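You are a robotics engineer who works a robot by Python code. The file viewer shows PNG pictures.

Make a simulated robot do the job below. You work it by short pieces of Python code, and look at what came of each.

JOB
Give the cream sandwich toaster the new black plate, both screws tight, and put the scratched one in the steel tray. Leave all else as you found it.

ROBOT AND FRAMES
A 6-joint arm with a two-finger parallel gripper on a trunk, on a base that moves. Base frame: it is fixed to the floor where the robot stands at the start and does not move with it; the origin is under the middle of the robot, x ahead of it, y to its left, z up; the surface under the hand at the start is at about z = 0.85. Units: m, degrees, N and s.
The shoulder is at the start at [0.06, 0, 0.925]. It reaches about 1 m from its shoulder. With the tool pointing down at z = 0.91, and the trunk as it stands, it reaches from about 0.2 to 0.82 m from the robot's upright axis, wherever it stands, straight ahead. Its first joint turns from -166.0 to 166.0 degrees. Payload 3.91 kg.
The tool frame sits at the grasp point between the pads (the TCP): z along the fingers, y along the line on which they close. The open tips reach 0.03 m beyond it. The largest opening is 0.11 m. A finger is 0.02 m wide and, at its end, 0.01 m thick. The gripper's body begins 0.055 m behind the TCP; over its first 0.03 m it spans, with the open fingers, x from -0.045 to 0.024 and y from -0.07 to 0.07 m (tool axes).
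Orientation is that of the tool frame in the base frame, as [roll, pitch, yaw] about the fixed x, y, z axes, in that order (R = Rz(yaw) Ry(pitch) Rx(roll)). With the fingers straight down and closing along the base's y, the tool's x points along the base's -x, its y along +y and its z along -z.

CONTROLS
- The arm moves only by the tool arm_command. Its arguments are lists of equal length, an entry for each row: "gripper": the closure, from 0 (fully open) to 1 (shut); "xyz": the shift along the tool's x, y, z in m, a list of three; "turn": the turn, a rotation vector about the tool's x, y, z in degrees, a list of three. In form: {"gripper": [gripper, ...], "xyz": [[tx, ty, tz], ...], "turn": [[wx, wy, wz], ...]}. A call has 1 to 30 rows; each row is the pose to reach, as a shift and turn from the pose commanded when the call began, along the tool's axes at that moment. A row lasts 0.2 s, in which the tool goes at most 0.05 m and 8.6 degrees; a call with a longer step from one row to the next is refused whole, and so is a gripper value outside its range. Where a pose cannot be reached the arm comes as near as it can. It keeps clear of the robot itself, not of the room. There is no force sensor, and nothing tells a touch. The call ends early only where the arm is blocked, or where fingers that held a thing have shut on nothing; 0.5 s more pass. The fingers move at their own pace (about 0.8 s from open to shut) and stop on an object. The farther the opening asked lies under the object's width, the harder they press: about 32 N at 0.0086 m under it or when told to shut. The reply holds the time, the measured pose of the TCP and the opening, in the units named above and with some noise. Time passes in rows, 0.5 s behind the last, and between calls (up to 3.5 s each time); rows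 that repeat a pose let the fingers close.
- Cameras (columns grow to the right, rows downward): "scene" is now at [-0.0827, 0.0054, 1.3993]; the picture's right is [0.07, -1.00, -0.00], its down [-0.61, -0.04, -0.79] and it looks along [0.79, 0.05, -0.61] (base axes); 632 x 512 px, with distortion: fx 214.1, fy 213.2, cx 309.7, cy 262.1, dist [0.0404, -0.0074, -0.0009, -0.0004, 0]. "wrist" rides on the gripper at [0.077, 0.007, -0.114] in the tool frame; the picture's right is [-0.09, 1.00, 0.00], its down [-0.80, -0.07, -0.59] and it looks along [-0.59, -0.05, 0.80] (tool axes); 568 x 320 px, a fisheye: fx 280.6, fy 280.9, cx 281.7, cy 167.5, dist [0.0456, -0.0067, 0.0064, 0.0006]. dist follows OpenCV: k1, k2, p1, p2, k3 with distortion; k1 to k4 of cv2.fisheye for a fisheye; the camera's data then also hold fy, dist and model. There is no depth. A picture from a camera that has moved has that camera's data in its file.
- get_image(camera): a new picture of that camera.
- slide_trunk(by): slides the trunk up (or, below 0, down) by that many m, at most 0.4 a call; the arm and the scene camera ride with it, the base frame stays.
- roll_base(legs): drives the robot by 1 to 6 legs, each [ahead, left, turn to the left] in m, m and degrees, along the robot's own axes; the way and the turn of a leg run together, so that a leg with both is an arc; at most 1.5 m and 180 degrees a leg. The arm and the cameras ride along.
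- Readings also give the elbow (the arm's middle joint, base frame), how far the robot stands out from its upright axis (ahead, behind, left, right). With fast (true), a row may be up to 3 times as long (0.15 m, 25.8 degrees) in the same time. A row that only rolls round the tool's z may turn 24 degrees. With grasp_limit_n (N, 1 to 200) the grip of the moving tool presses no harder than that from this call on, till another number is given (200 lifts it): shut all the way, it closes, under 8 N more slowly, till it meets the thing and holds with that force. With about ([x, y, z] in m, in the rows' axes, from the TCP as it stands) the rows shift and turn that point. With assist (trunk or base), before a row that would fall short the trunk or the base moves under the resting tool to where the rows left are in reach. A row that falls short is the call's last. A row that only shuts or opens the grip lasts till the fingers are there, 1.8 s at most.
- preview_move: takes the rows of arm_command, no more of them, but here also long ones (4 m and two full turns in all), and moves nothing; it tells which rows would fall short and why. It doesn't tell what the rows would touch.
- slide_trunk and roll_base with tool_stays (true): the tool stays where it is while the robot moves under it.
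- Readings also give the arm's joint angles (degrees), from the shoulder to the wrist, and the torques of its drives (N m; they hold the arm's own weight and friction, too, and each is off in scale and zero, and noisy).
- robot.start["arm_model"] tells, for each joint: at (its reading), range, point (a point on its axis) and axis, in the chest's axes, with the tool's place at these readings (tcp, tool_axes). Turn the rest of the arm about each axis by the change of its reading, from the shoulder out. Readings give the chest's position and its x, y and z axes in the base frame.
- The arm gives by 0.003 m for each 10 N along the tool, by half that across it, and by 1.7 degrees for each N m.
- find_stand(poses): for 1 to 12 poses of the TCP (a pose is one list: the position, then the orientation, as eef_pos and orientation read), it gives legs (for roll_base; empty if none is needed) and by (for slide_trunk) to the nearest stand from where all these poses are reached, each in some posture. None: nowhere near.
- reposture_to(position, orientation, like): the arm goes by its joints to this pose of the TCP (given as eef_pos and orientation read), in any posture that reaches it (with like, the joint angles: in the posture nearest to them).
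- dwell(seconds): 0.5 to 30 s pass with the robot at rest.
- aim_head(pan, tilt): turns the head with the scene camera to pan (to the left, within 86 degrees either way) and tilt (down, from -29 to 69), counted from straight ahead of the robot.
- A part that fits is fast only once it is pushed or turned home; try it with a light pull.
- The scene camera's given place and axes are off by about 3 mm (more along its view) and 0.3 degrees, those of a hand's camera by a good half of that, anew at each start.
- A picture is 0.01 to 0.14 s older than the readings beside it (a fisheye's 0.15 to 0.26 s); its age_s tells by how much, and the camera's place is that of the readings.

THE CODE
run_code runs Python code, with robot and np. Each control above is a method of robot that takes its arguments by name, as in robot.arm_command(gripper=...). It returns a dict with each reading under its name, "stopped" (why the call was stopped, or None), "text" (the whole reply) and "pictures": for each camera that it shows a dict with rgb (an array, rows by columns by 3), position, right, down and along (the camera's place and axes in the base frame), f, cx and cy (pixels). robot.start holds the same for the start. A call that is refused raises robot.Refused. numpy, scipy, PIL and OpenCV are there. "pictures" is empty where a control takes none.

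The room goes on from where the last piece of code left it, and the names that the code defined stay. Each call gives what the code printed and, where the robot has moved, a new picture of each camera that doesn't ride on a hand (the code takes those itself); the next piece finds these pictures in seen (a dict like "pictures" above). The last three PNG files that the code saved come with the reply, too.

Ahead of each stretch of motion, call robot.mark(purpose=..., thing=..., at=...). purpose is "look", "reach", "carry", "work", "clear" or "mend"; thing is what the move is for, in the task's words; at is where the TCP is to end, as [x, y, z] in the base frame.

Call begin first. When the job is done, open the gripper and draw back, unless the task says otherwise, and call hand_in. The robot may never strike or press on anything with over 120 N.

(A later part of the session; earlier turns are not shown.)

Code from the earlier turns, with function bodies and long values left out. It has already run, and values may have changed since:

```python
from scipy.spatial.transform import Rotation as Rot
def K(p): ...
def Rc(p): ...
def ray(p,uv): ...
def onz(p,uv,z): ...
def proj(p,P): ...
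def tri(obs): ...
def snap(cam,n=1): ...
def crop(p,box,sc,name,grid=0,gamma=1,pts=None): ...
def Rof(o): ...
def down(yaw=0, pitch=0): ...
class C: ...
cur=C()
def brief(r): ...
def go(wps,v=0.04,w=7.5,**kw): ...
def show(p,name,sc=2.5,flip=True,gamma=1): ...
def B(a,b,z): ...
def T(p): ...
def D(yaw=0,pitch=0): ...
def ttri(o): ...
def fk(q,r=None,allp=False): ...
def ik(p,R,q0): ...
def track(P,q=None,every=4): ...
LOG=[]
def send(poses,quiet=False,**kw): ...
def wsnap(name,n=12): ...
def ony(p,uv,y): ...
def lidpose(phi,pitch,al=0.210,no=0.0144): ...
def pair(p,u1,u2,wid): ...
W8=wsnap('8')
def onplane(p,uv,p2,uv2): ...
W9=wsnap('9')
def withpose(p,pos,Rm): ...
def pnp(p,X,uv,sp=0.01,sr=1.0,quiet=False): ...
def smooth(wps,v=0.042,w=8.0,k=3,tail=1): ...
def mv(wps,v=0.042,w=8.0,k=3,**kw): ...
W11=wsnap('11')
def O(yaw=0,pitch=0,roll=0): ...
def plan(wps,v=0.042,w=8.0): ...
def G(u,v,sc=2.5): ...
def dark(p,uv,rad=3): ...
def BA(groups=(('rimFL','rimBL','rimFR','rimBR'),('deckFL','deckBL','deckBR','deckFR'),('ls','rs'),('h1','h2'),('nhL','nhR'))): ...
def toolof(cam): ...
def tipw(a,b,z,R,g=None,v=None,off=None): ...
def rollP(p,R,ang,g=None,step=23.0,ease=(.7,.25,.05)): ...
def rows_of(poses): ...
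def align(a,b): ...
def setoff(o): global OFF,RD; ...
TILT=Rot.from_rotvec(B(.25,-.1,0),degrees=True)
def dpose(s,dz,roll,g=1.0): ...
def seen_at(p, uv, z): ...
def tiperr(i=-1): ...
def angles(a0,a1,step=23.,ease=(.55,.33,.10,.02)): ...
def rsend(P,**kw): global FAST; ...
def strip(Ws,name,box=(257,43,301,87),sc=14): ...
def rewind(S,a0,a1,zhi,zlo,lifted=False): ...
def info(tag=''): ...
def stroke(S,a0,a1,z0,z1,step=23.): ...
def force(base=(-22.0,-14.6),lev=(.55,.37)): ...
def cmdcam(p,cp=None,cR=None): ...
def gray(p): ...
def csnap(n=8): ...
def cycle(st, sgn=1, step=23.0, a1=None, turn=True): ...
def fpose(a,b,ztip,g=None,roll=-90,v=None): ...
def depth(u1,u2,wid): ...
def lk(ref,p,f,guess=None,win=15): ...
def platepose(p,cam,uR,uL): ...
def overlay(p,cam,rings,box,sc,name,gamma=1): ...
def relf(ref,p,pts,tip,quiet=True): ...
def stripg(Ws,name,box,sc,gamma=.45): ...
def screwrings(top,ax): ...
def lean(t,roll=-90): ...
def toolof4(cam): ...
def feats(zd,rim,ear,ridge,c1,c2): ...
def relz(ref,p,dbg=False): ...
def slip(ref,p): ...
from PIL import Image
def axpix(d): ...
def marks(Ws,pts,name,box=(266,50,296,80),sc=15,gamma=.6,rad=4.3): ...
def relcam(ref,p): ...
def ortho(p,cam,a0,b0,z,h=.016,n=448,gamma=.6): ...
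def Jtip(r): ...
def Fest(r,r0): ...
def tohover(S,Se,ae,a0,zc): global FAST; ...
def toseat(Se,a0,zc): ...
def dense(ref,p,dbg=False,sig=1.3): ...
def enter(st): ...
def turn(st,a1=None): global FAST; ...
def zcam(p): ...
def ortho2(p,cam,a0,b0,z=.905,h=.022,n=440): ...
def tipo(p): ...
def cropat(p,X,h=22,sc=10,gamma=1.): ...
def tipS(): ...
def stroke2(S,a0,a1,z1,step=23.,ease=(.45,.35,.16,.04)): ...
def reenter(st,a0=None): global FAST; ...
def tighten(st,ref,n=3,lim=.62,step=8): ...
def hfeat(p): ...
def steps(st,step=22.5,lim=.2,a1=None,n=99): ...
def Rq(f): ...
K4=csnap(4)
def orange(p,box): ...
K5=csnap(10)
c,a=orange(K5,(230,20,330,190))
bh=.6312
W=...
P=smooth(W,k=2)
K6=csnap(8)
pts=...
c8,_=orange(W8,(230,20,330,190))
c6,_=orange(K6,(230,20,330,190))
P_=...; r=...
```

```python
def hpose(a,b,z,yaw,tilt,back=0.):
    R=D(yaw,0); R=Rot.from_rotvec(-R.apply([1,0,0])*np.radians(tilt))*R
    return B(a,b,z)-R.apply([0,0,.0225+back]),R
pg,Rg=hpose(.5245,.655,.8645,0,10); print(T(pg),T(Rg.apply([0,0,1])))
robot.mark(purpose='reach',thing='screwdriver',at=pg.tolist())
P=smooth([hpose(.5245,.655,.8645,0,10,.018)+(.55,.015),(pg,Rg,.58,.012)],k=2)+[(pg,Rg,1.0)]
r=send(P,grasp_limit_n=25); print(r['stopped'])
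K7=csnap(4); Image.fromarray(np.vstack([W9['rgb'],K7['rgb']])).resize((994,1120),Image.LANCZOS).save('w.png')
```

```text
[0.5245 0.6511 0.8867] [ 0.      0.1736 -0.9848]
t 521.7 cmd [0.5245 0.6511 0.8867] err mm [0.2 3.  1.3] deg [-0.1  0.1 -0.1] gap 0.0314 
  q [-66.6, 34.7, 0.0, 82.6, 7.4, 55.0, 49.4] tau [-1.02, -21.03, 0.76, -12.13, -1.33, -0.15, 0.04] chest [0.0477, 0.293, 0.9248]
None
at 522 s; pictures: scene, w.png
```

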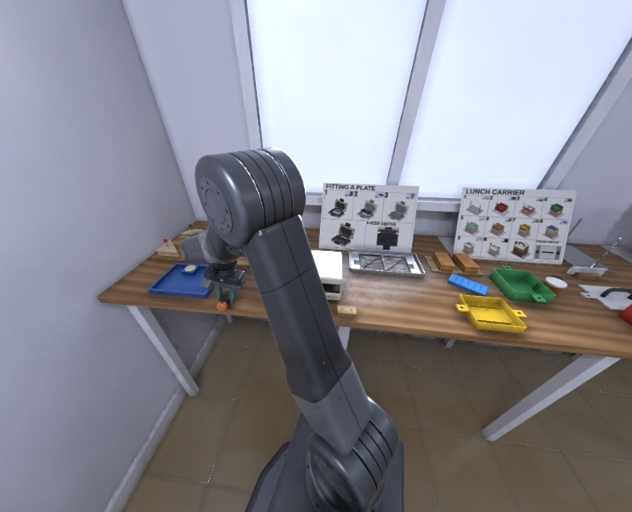

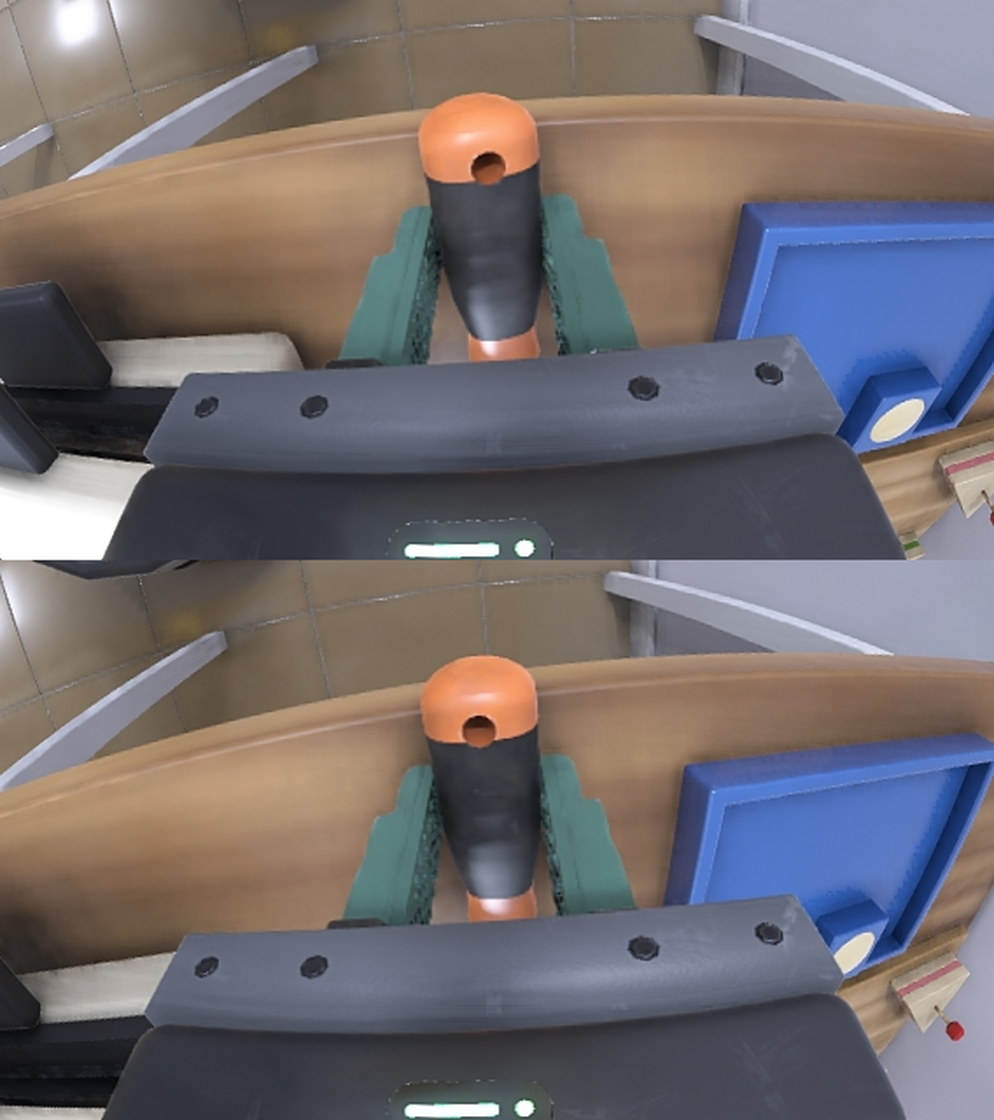

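```python
ph_,Rh_=hpose(.822,.4158,.8668,2.7,-10)
W=[(pg+B(0,0,.03),Rg,1.0,.02),(B(.53,.625,1.0),hpose(0,0,0,0,6)[1],None),(B(.60,.50,1.03),hpose(0,0,0,1,0)[1],None),(B(.75,.425,1.035),hpose(0,0,0,2,-5)[1],None),
   (B(.818,.420,1.02),hpose(0,0,0,2.7,-8)[1],None,.034),(ph_+B(0,0,.03),Rh_,None,.03),(ph_,Rh_,None,.012)]
P=smooth(W); print(len(P)); track(P,every=3); print(robot.preview_move(**rows_of(P))['text'][:200])
robot.mark(purpose='carry',thing='screwdriver',at=ph_.tolist())
r=send(P); print(r['stopped'])
K8=csnap(4); Image.fromarray(np.vstack([W8['rgb'],K8['rgb']])).resize((994,1120),Image.LANCZOS).save('w.png')
```

```text
22
0 [0.524 0.651 0.896] [-66.  34.   0.  82.   7.  56.  49.] 0.0
3 [0.532 0.625 0.981] [-65.  28.   0.  77.   5.  70.  50.] 0.0
6 [0.583 0.53  1.023] [-54.  25.   0.  74.   1.  80.  40.] 0.0
9 [0.682 0.459 1.033] [-43.  33.   0.  62.  -2.  87.  28.] 0.0
12 [0.789 0.423 1.026] [-36.  46.   0.  41.  -6.  95.  20.] 0.0
15 [0.82  0.42  0.956] [-36.  53.   0.  41.  -9.  89.  20.] 0.0
18 [0.822 0.42  0.898] [-36.  56.   0.  46.  -9.  82.  21.] 0.0
21 [0.822 0.42  0.889] [-36.  56.   0.  46.  -9.  81.  21.] 0.0
every row is in reach
t 526.7 cmd [0.8218 0.4197 0.889 ] err mm [ 2.3  3.  -0.1] deg [-0.31  0.19 -0.2 ] gap 0.0314 
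  q [-36.1, 56.2, 0.0, 45.9, -9.7, 81.7, 21.8] tau [-1.2, -30.84, 0.57, -13.37, -1.9, -0.06, -0.02] chest [0.0494, 0.2933, 0.9241]
None
at 527 s; pictures: scene, w.png
```

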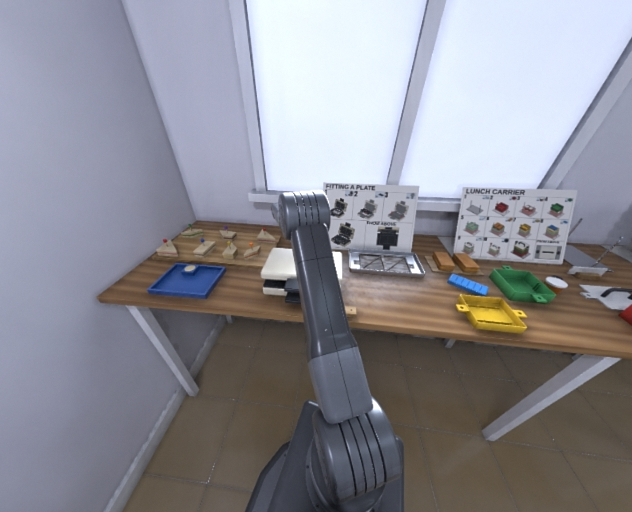

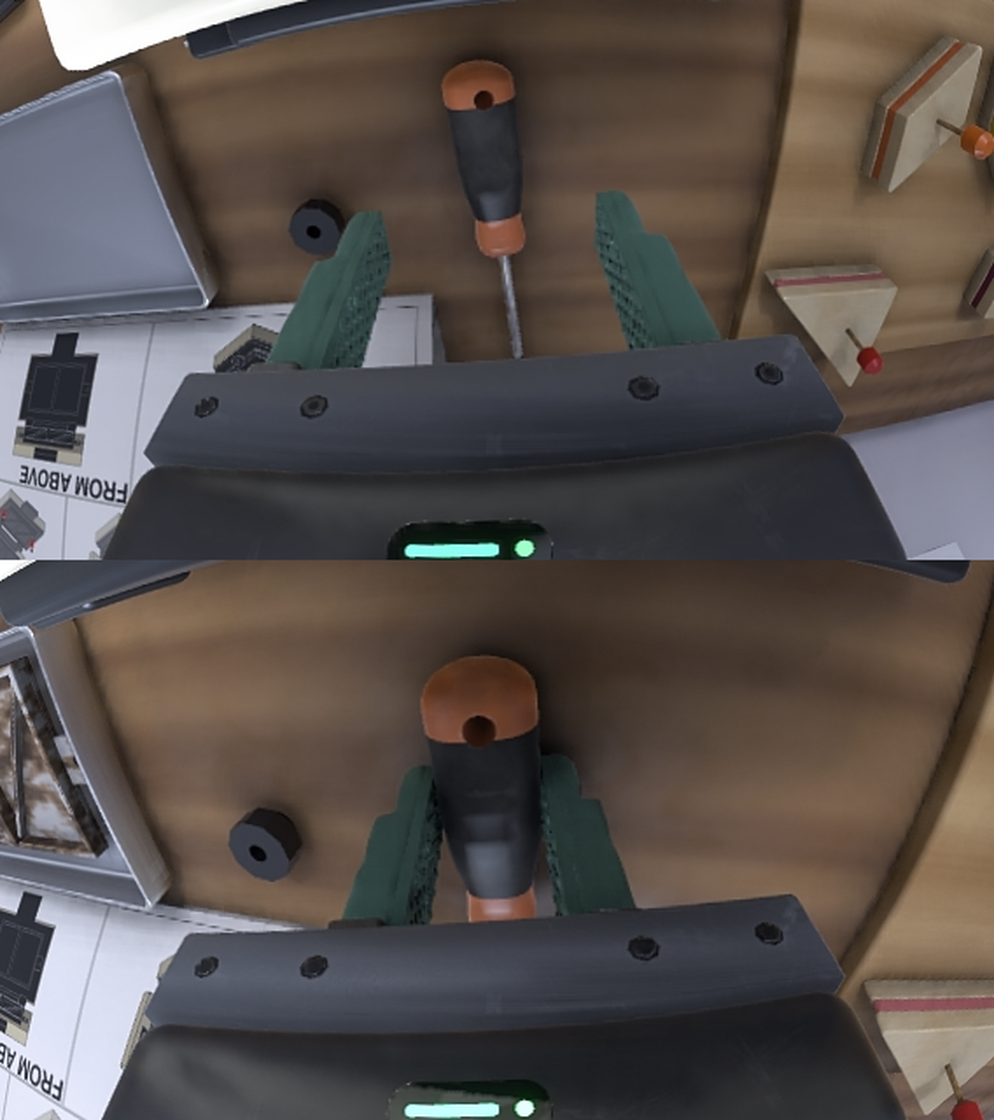

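```python
robot.mark(purpose='clear',thing='screwdriver',at=B(.815,.418,.995).tolist())
P=[(ph_,Rh_,.57)]; sv=cur.g; cur.g=.57
P+=smooth([hpose(.822,.4158,.8668,2.7,-10,.03)+(.5,.02),(B(.815,.418,.995),D(0,0),.3)],k=2); cur.g=sv
r=send(P); print(r['stopped'])
K9=csnap(4); Image.fromarray(np.vstack([W8['rgb'],K9['rgb']])).resize((994,1120),Image.LANCZOS).save('w.png')
```

```text
t 528.9 cmd [0.815 0.418 0.995] err mm [1.2 3.5 0.7] deg [-0.  -0.1 -0.1] gap 0.0764 
  q [-33.4, 49.4, 0.0, 39.0, -0.1, 91.4, 20.0] tau [-0.81, -28.51, 0.84, -14.68, -1.43, 0.07, -0.08] chest [0.0493, 0.2932, 0.9241]
None
at 529 s; pictures: scene, w.png
```

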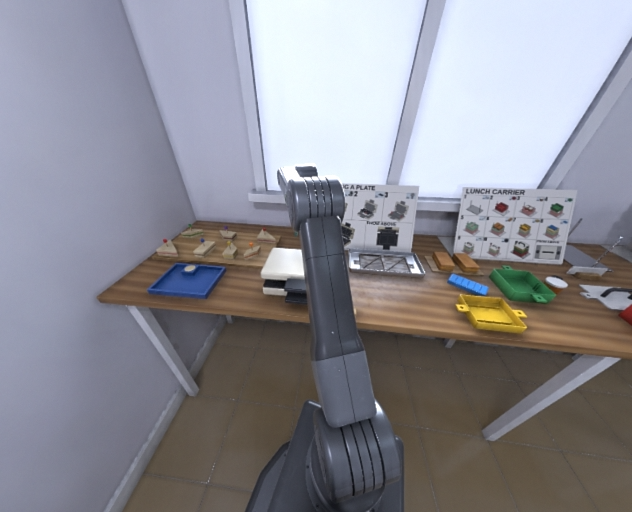

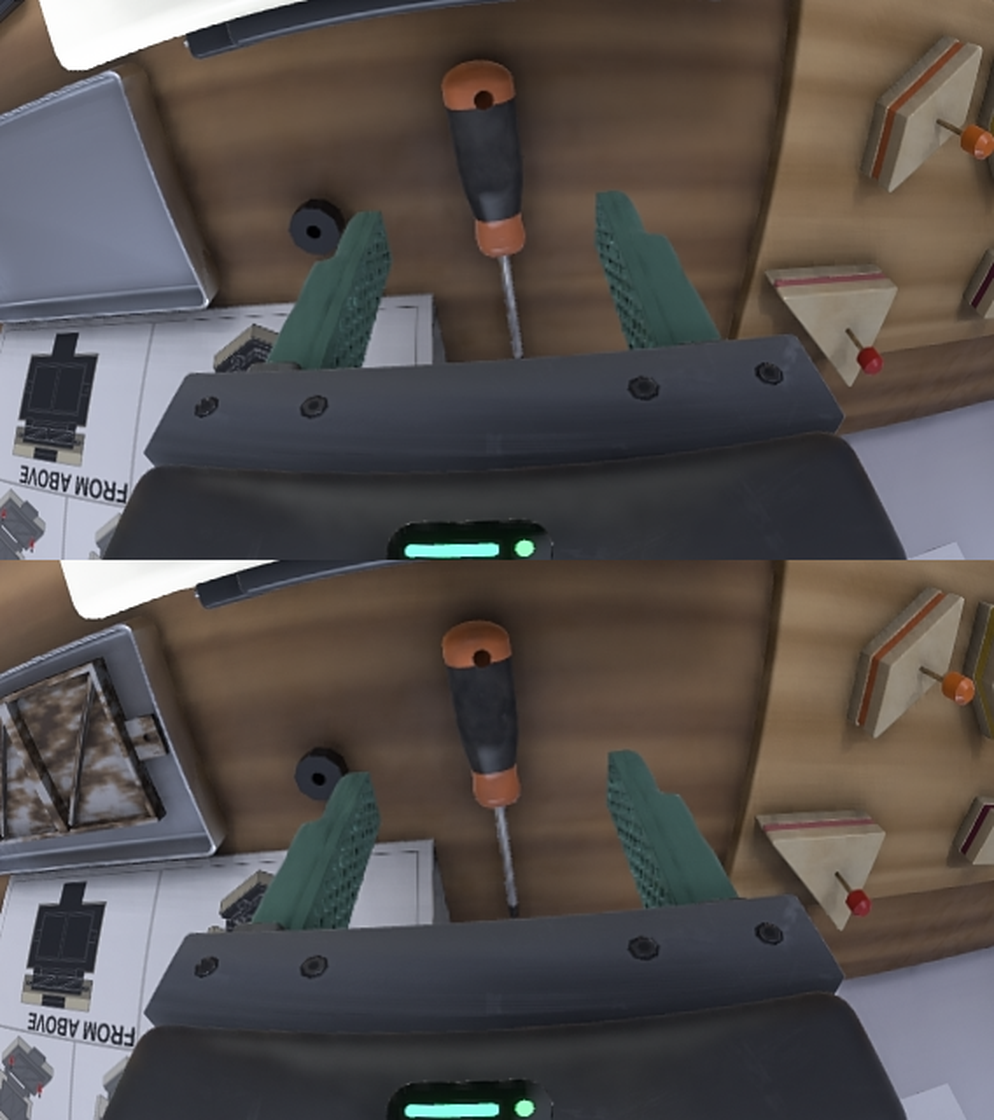

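```python
pl,Rl=lidpose(.8,8,al=.206); print(T(pl))
P=smooth([(B(.77,.414,1.028),D(0,2),.15),(B(.55,.4085,1.025),D(0,8),0),(B(.5245,.4085,.987),Rl,0,.03),(pl,Rl,0,.018)])+[(pl,Rl,1.0)]
robot.mark(purpose='reach',thing='toaster lid',at=pl.tolist())
r=send(P,grasp_limit_n=8); print(len(P),r['stopped'])
K10=csnap(4); Image.fromarray(np.vstack([K4['rgb'],K10['rgb']])).resize((994,1120),Image.LANCZOS).save('w.png')
```

```text
[0.5295 0.4085 0.9521]
t 533.7 cmd [0.5295 0.4085 0.9521] err mm [-1.8  0.   0.9] deg [-0.3  -0.2   0.16] gap 0.09 
  q [-49.1, 13.2, 0.0, 103.2, -6.0, 57.2, 38.5] tau [-1.84, -12.49, 0.45, -11.87, -0.85, -0.1, 0.1] chest [0.0484, 0.2919, 0.9248]
15 None
at 534 s; pictures: scene, w.png
```

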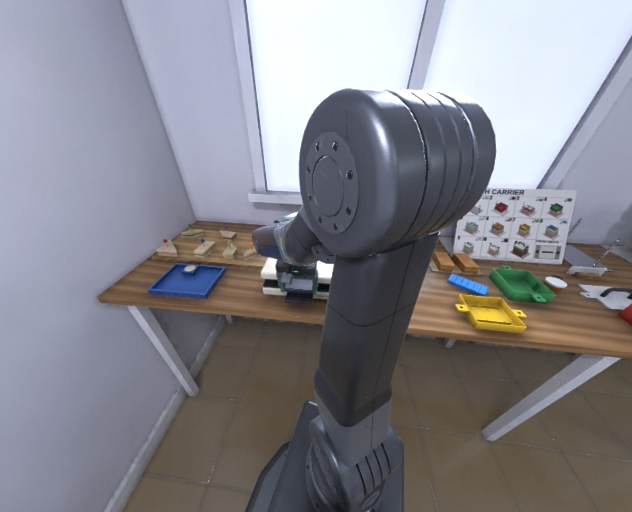

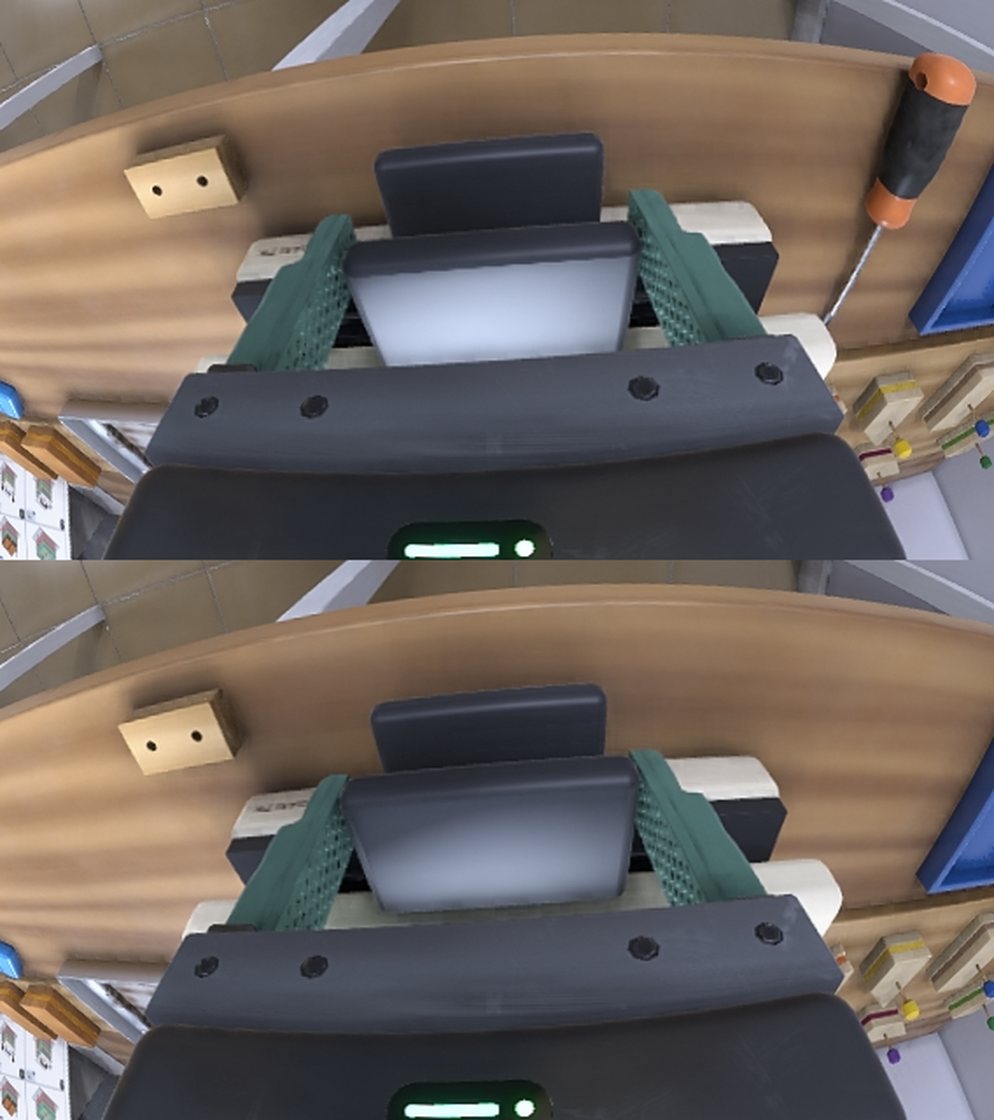

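```python
A=angles(.8,104.2,6.6,(.35,.35,.2,.1)); P=[lidpose(f,8,al=.206)+(1.0,) for f in A]
robot.mark(purpose='work',thing='toaster lid',at=P[-1][0].tolist())
r=send(P); print(r['stopped'])
K11=csnap(4); Image.fromarray(np.vstack([W11['rgb'],K11['rgb']])).resize((994,1120),Image.LANCZOS).save('w.png')
```

```text
t 537.8 cmd [0.7998 0.4085 1.131 ] err mm [1.7 1.6 2.8] deg [0.1  0.1  0.01] gap 0.0901 
  q [-33.8, 42.7, 0.0, 29.8, -2.7, 100.2, 19.6] tau [-2.18, -24.68, 0.68, -12.14, -0.92, -0.19, -0.04] chest [0.0497, 0.2925, 0.9256]
None
at 538 s; pictures: scene, w.png
```

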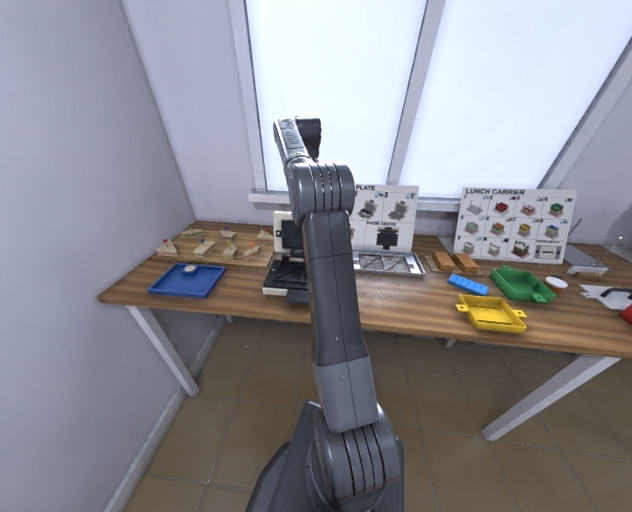

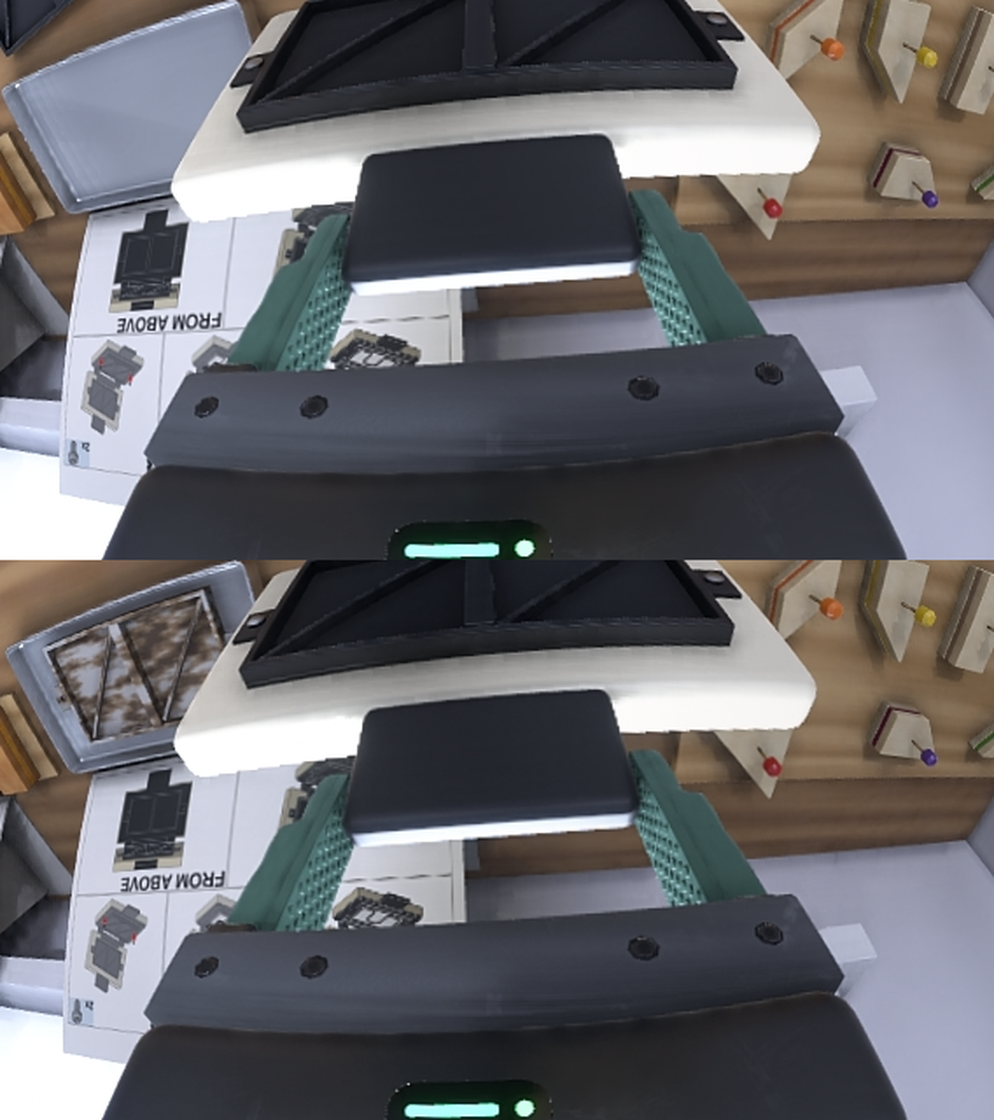

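```python
p0=cur.p.copy(); R0=cur.R; pf=B(.52,.27,1.13)
robot.mark(purpose='clear',thing='toaster lid',at=pf.tolist())
P=[(p0,R0,0.0)]; sv=cur.g; cur.g=0.
P+=smooth([(p0+B(-.008,0,.05),R0,0,.025),(B(.74,.39,1.19),D(0,8),0),(pf,D(0,0),0)]); cur.g=sv
print(robot.preview_move(**rows_of(P))['text'][:200])
r=send(P,grasp_limit_n=200); print(r['stopped'])
KF=csnap(16); Image.fromarray(KF['rgb']).resize((1420,800),Image.LANCZOS).save('w.png')
SF=snap('scene',10); Image.fromarray(SF['rgb'][160:370,90:632]).resize((1626,630),Image.LANCZOS).save('s.png')
```

```text
every row is in reach
t 542.0 cmd [0.52 0.27 1.13] err mm [0.5 3.4 0.7] deg [-0.1  0.  -0.1] gap 0.1101 
  q [-27.0, 3.5, 0.0, 82.0, -0.1, 94.5, 13.6] tau [-1.48, -7.39, 0.69, -14.4, -1.46, -0.08, -0.07] chest [0.0485, 0.2917, 0.9244]
None
at 542 s; pictures: scene, w.png, s.png
```

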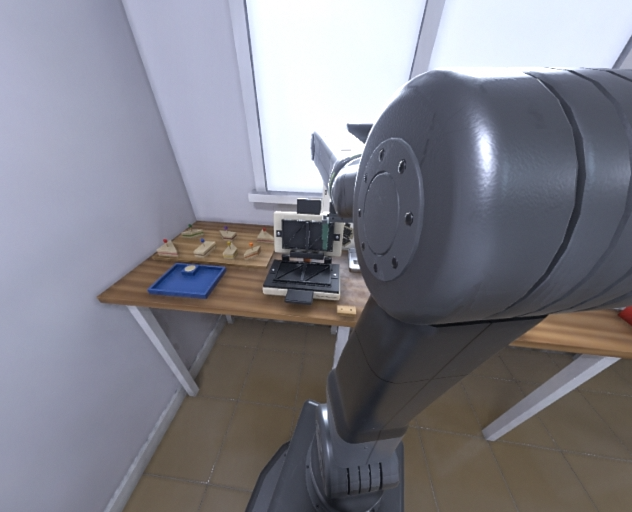

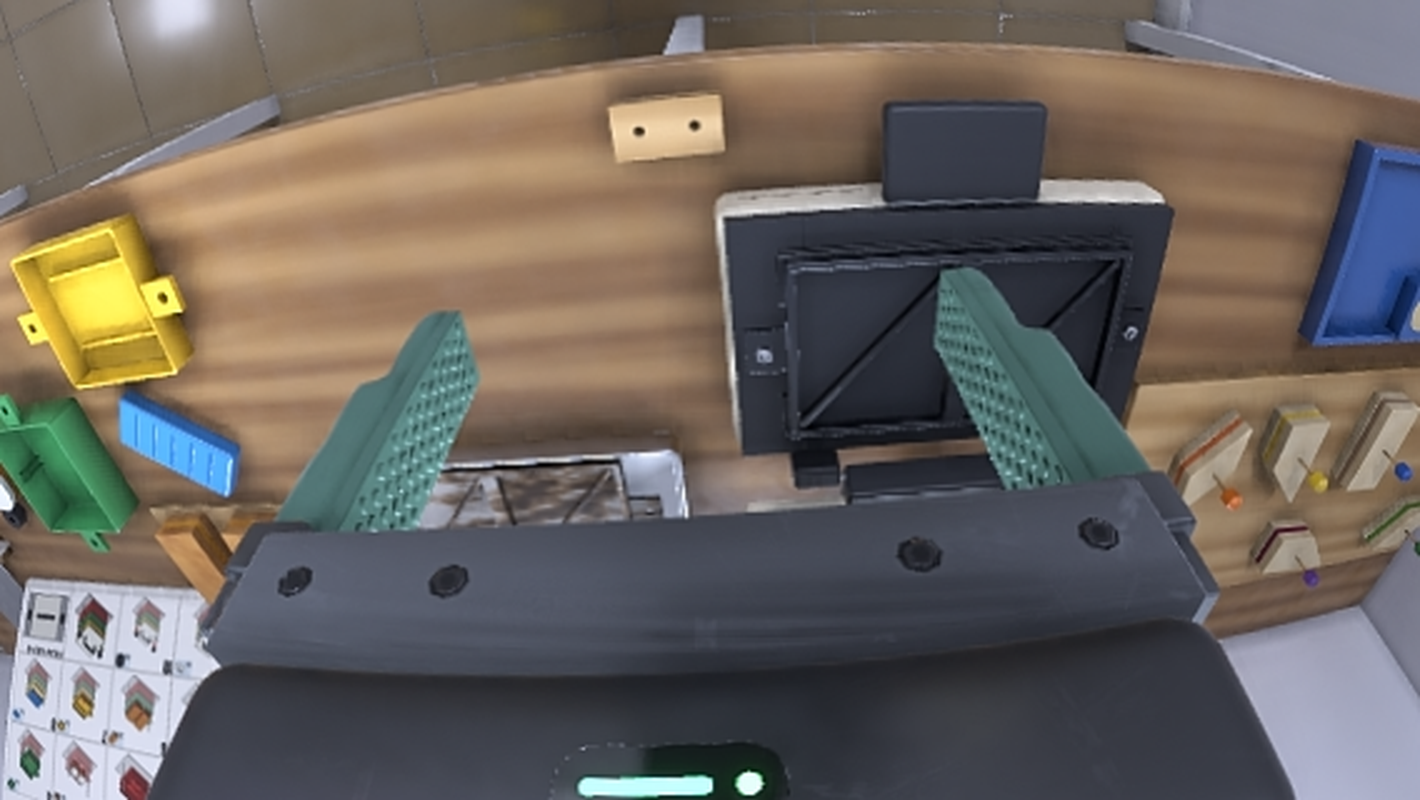

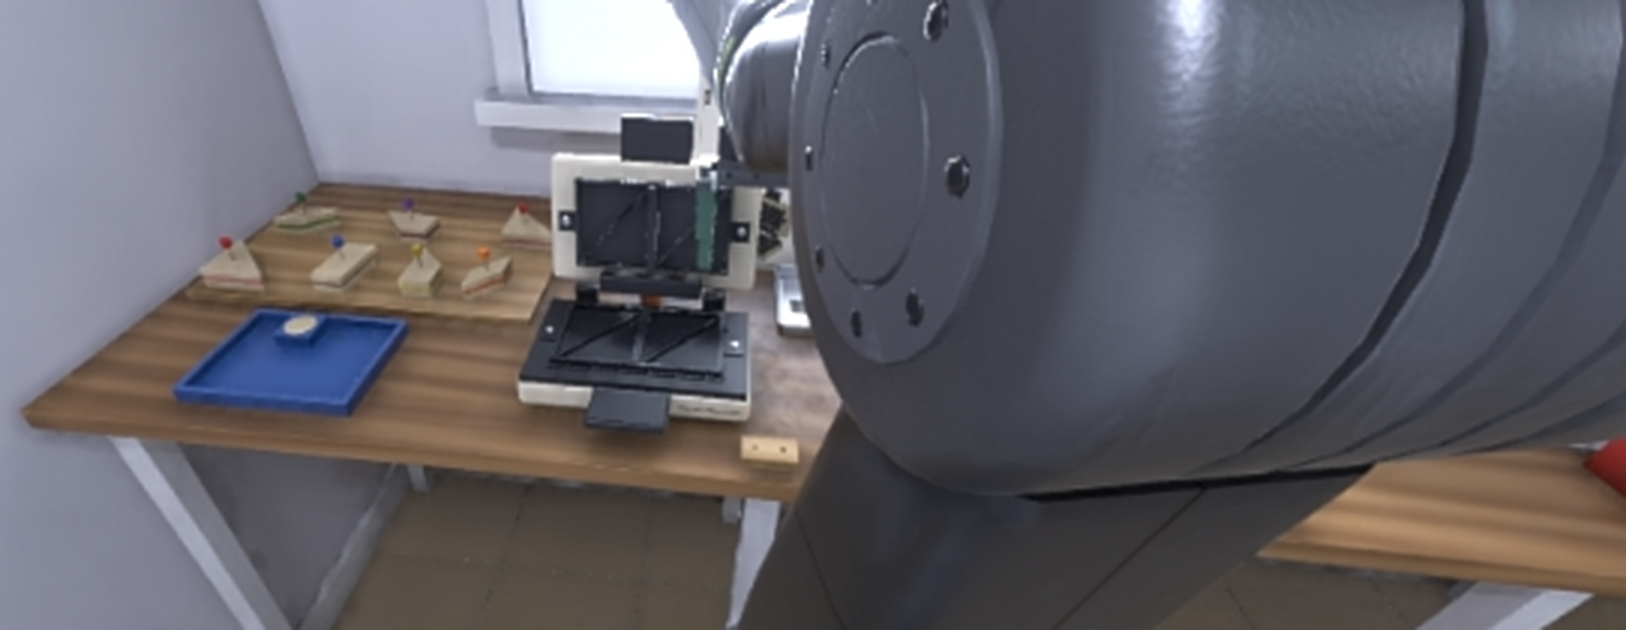

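Request:
hand_in()

```text
Handed in.
```

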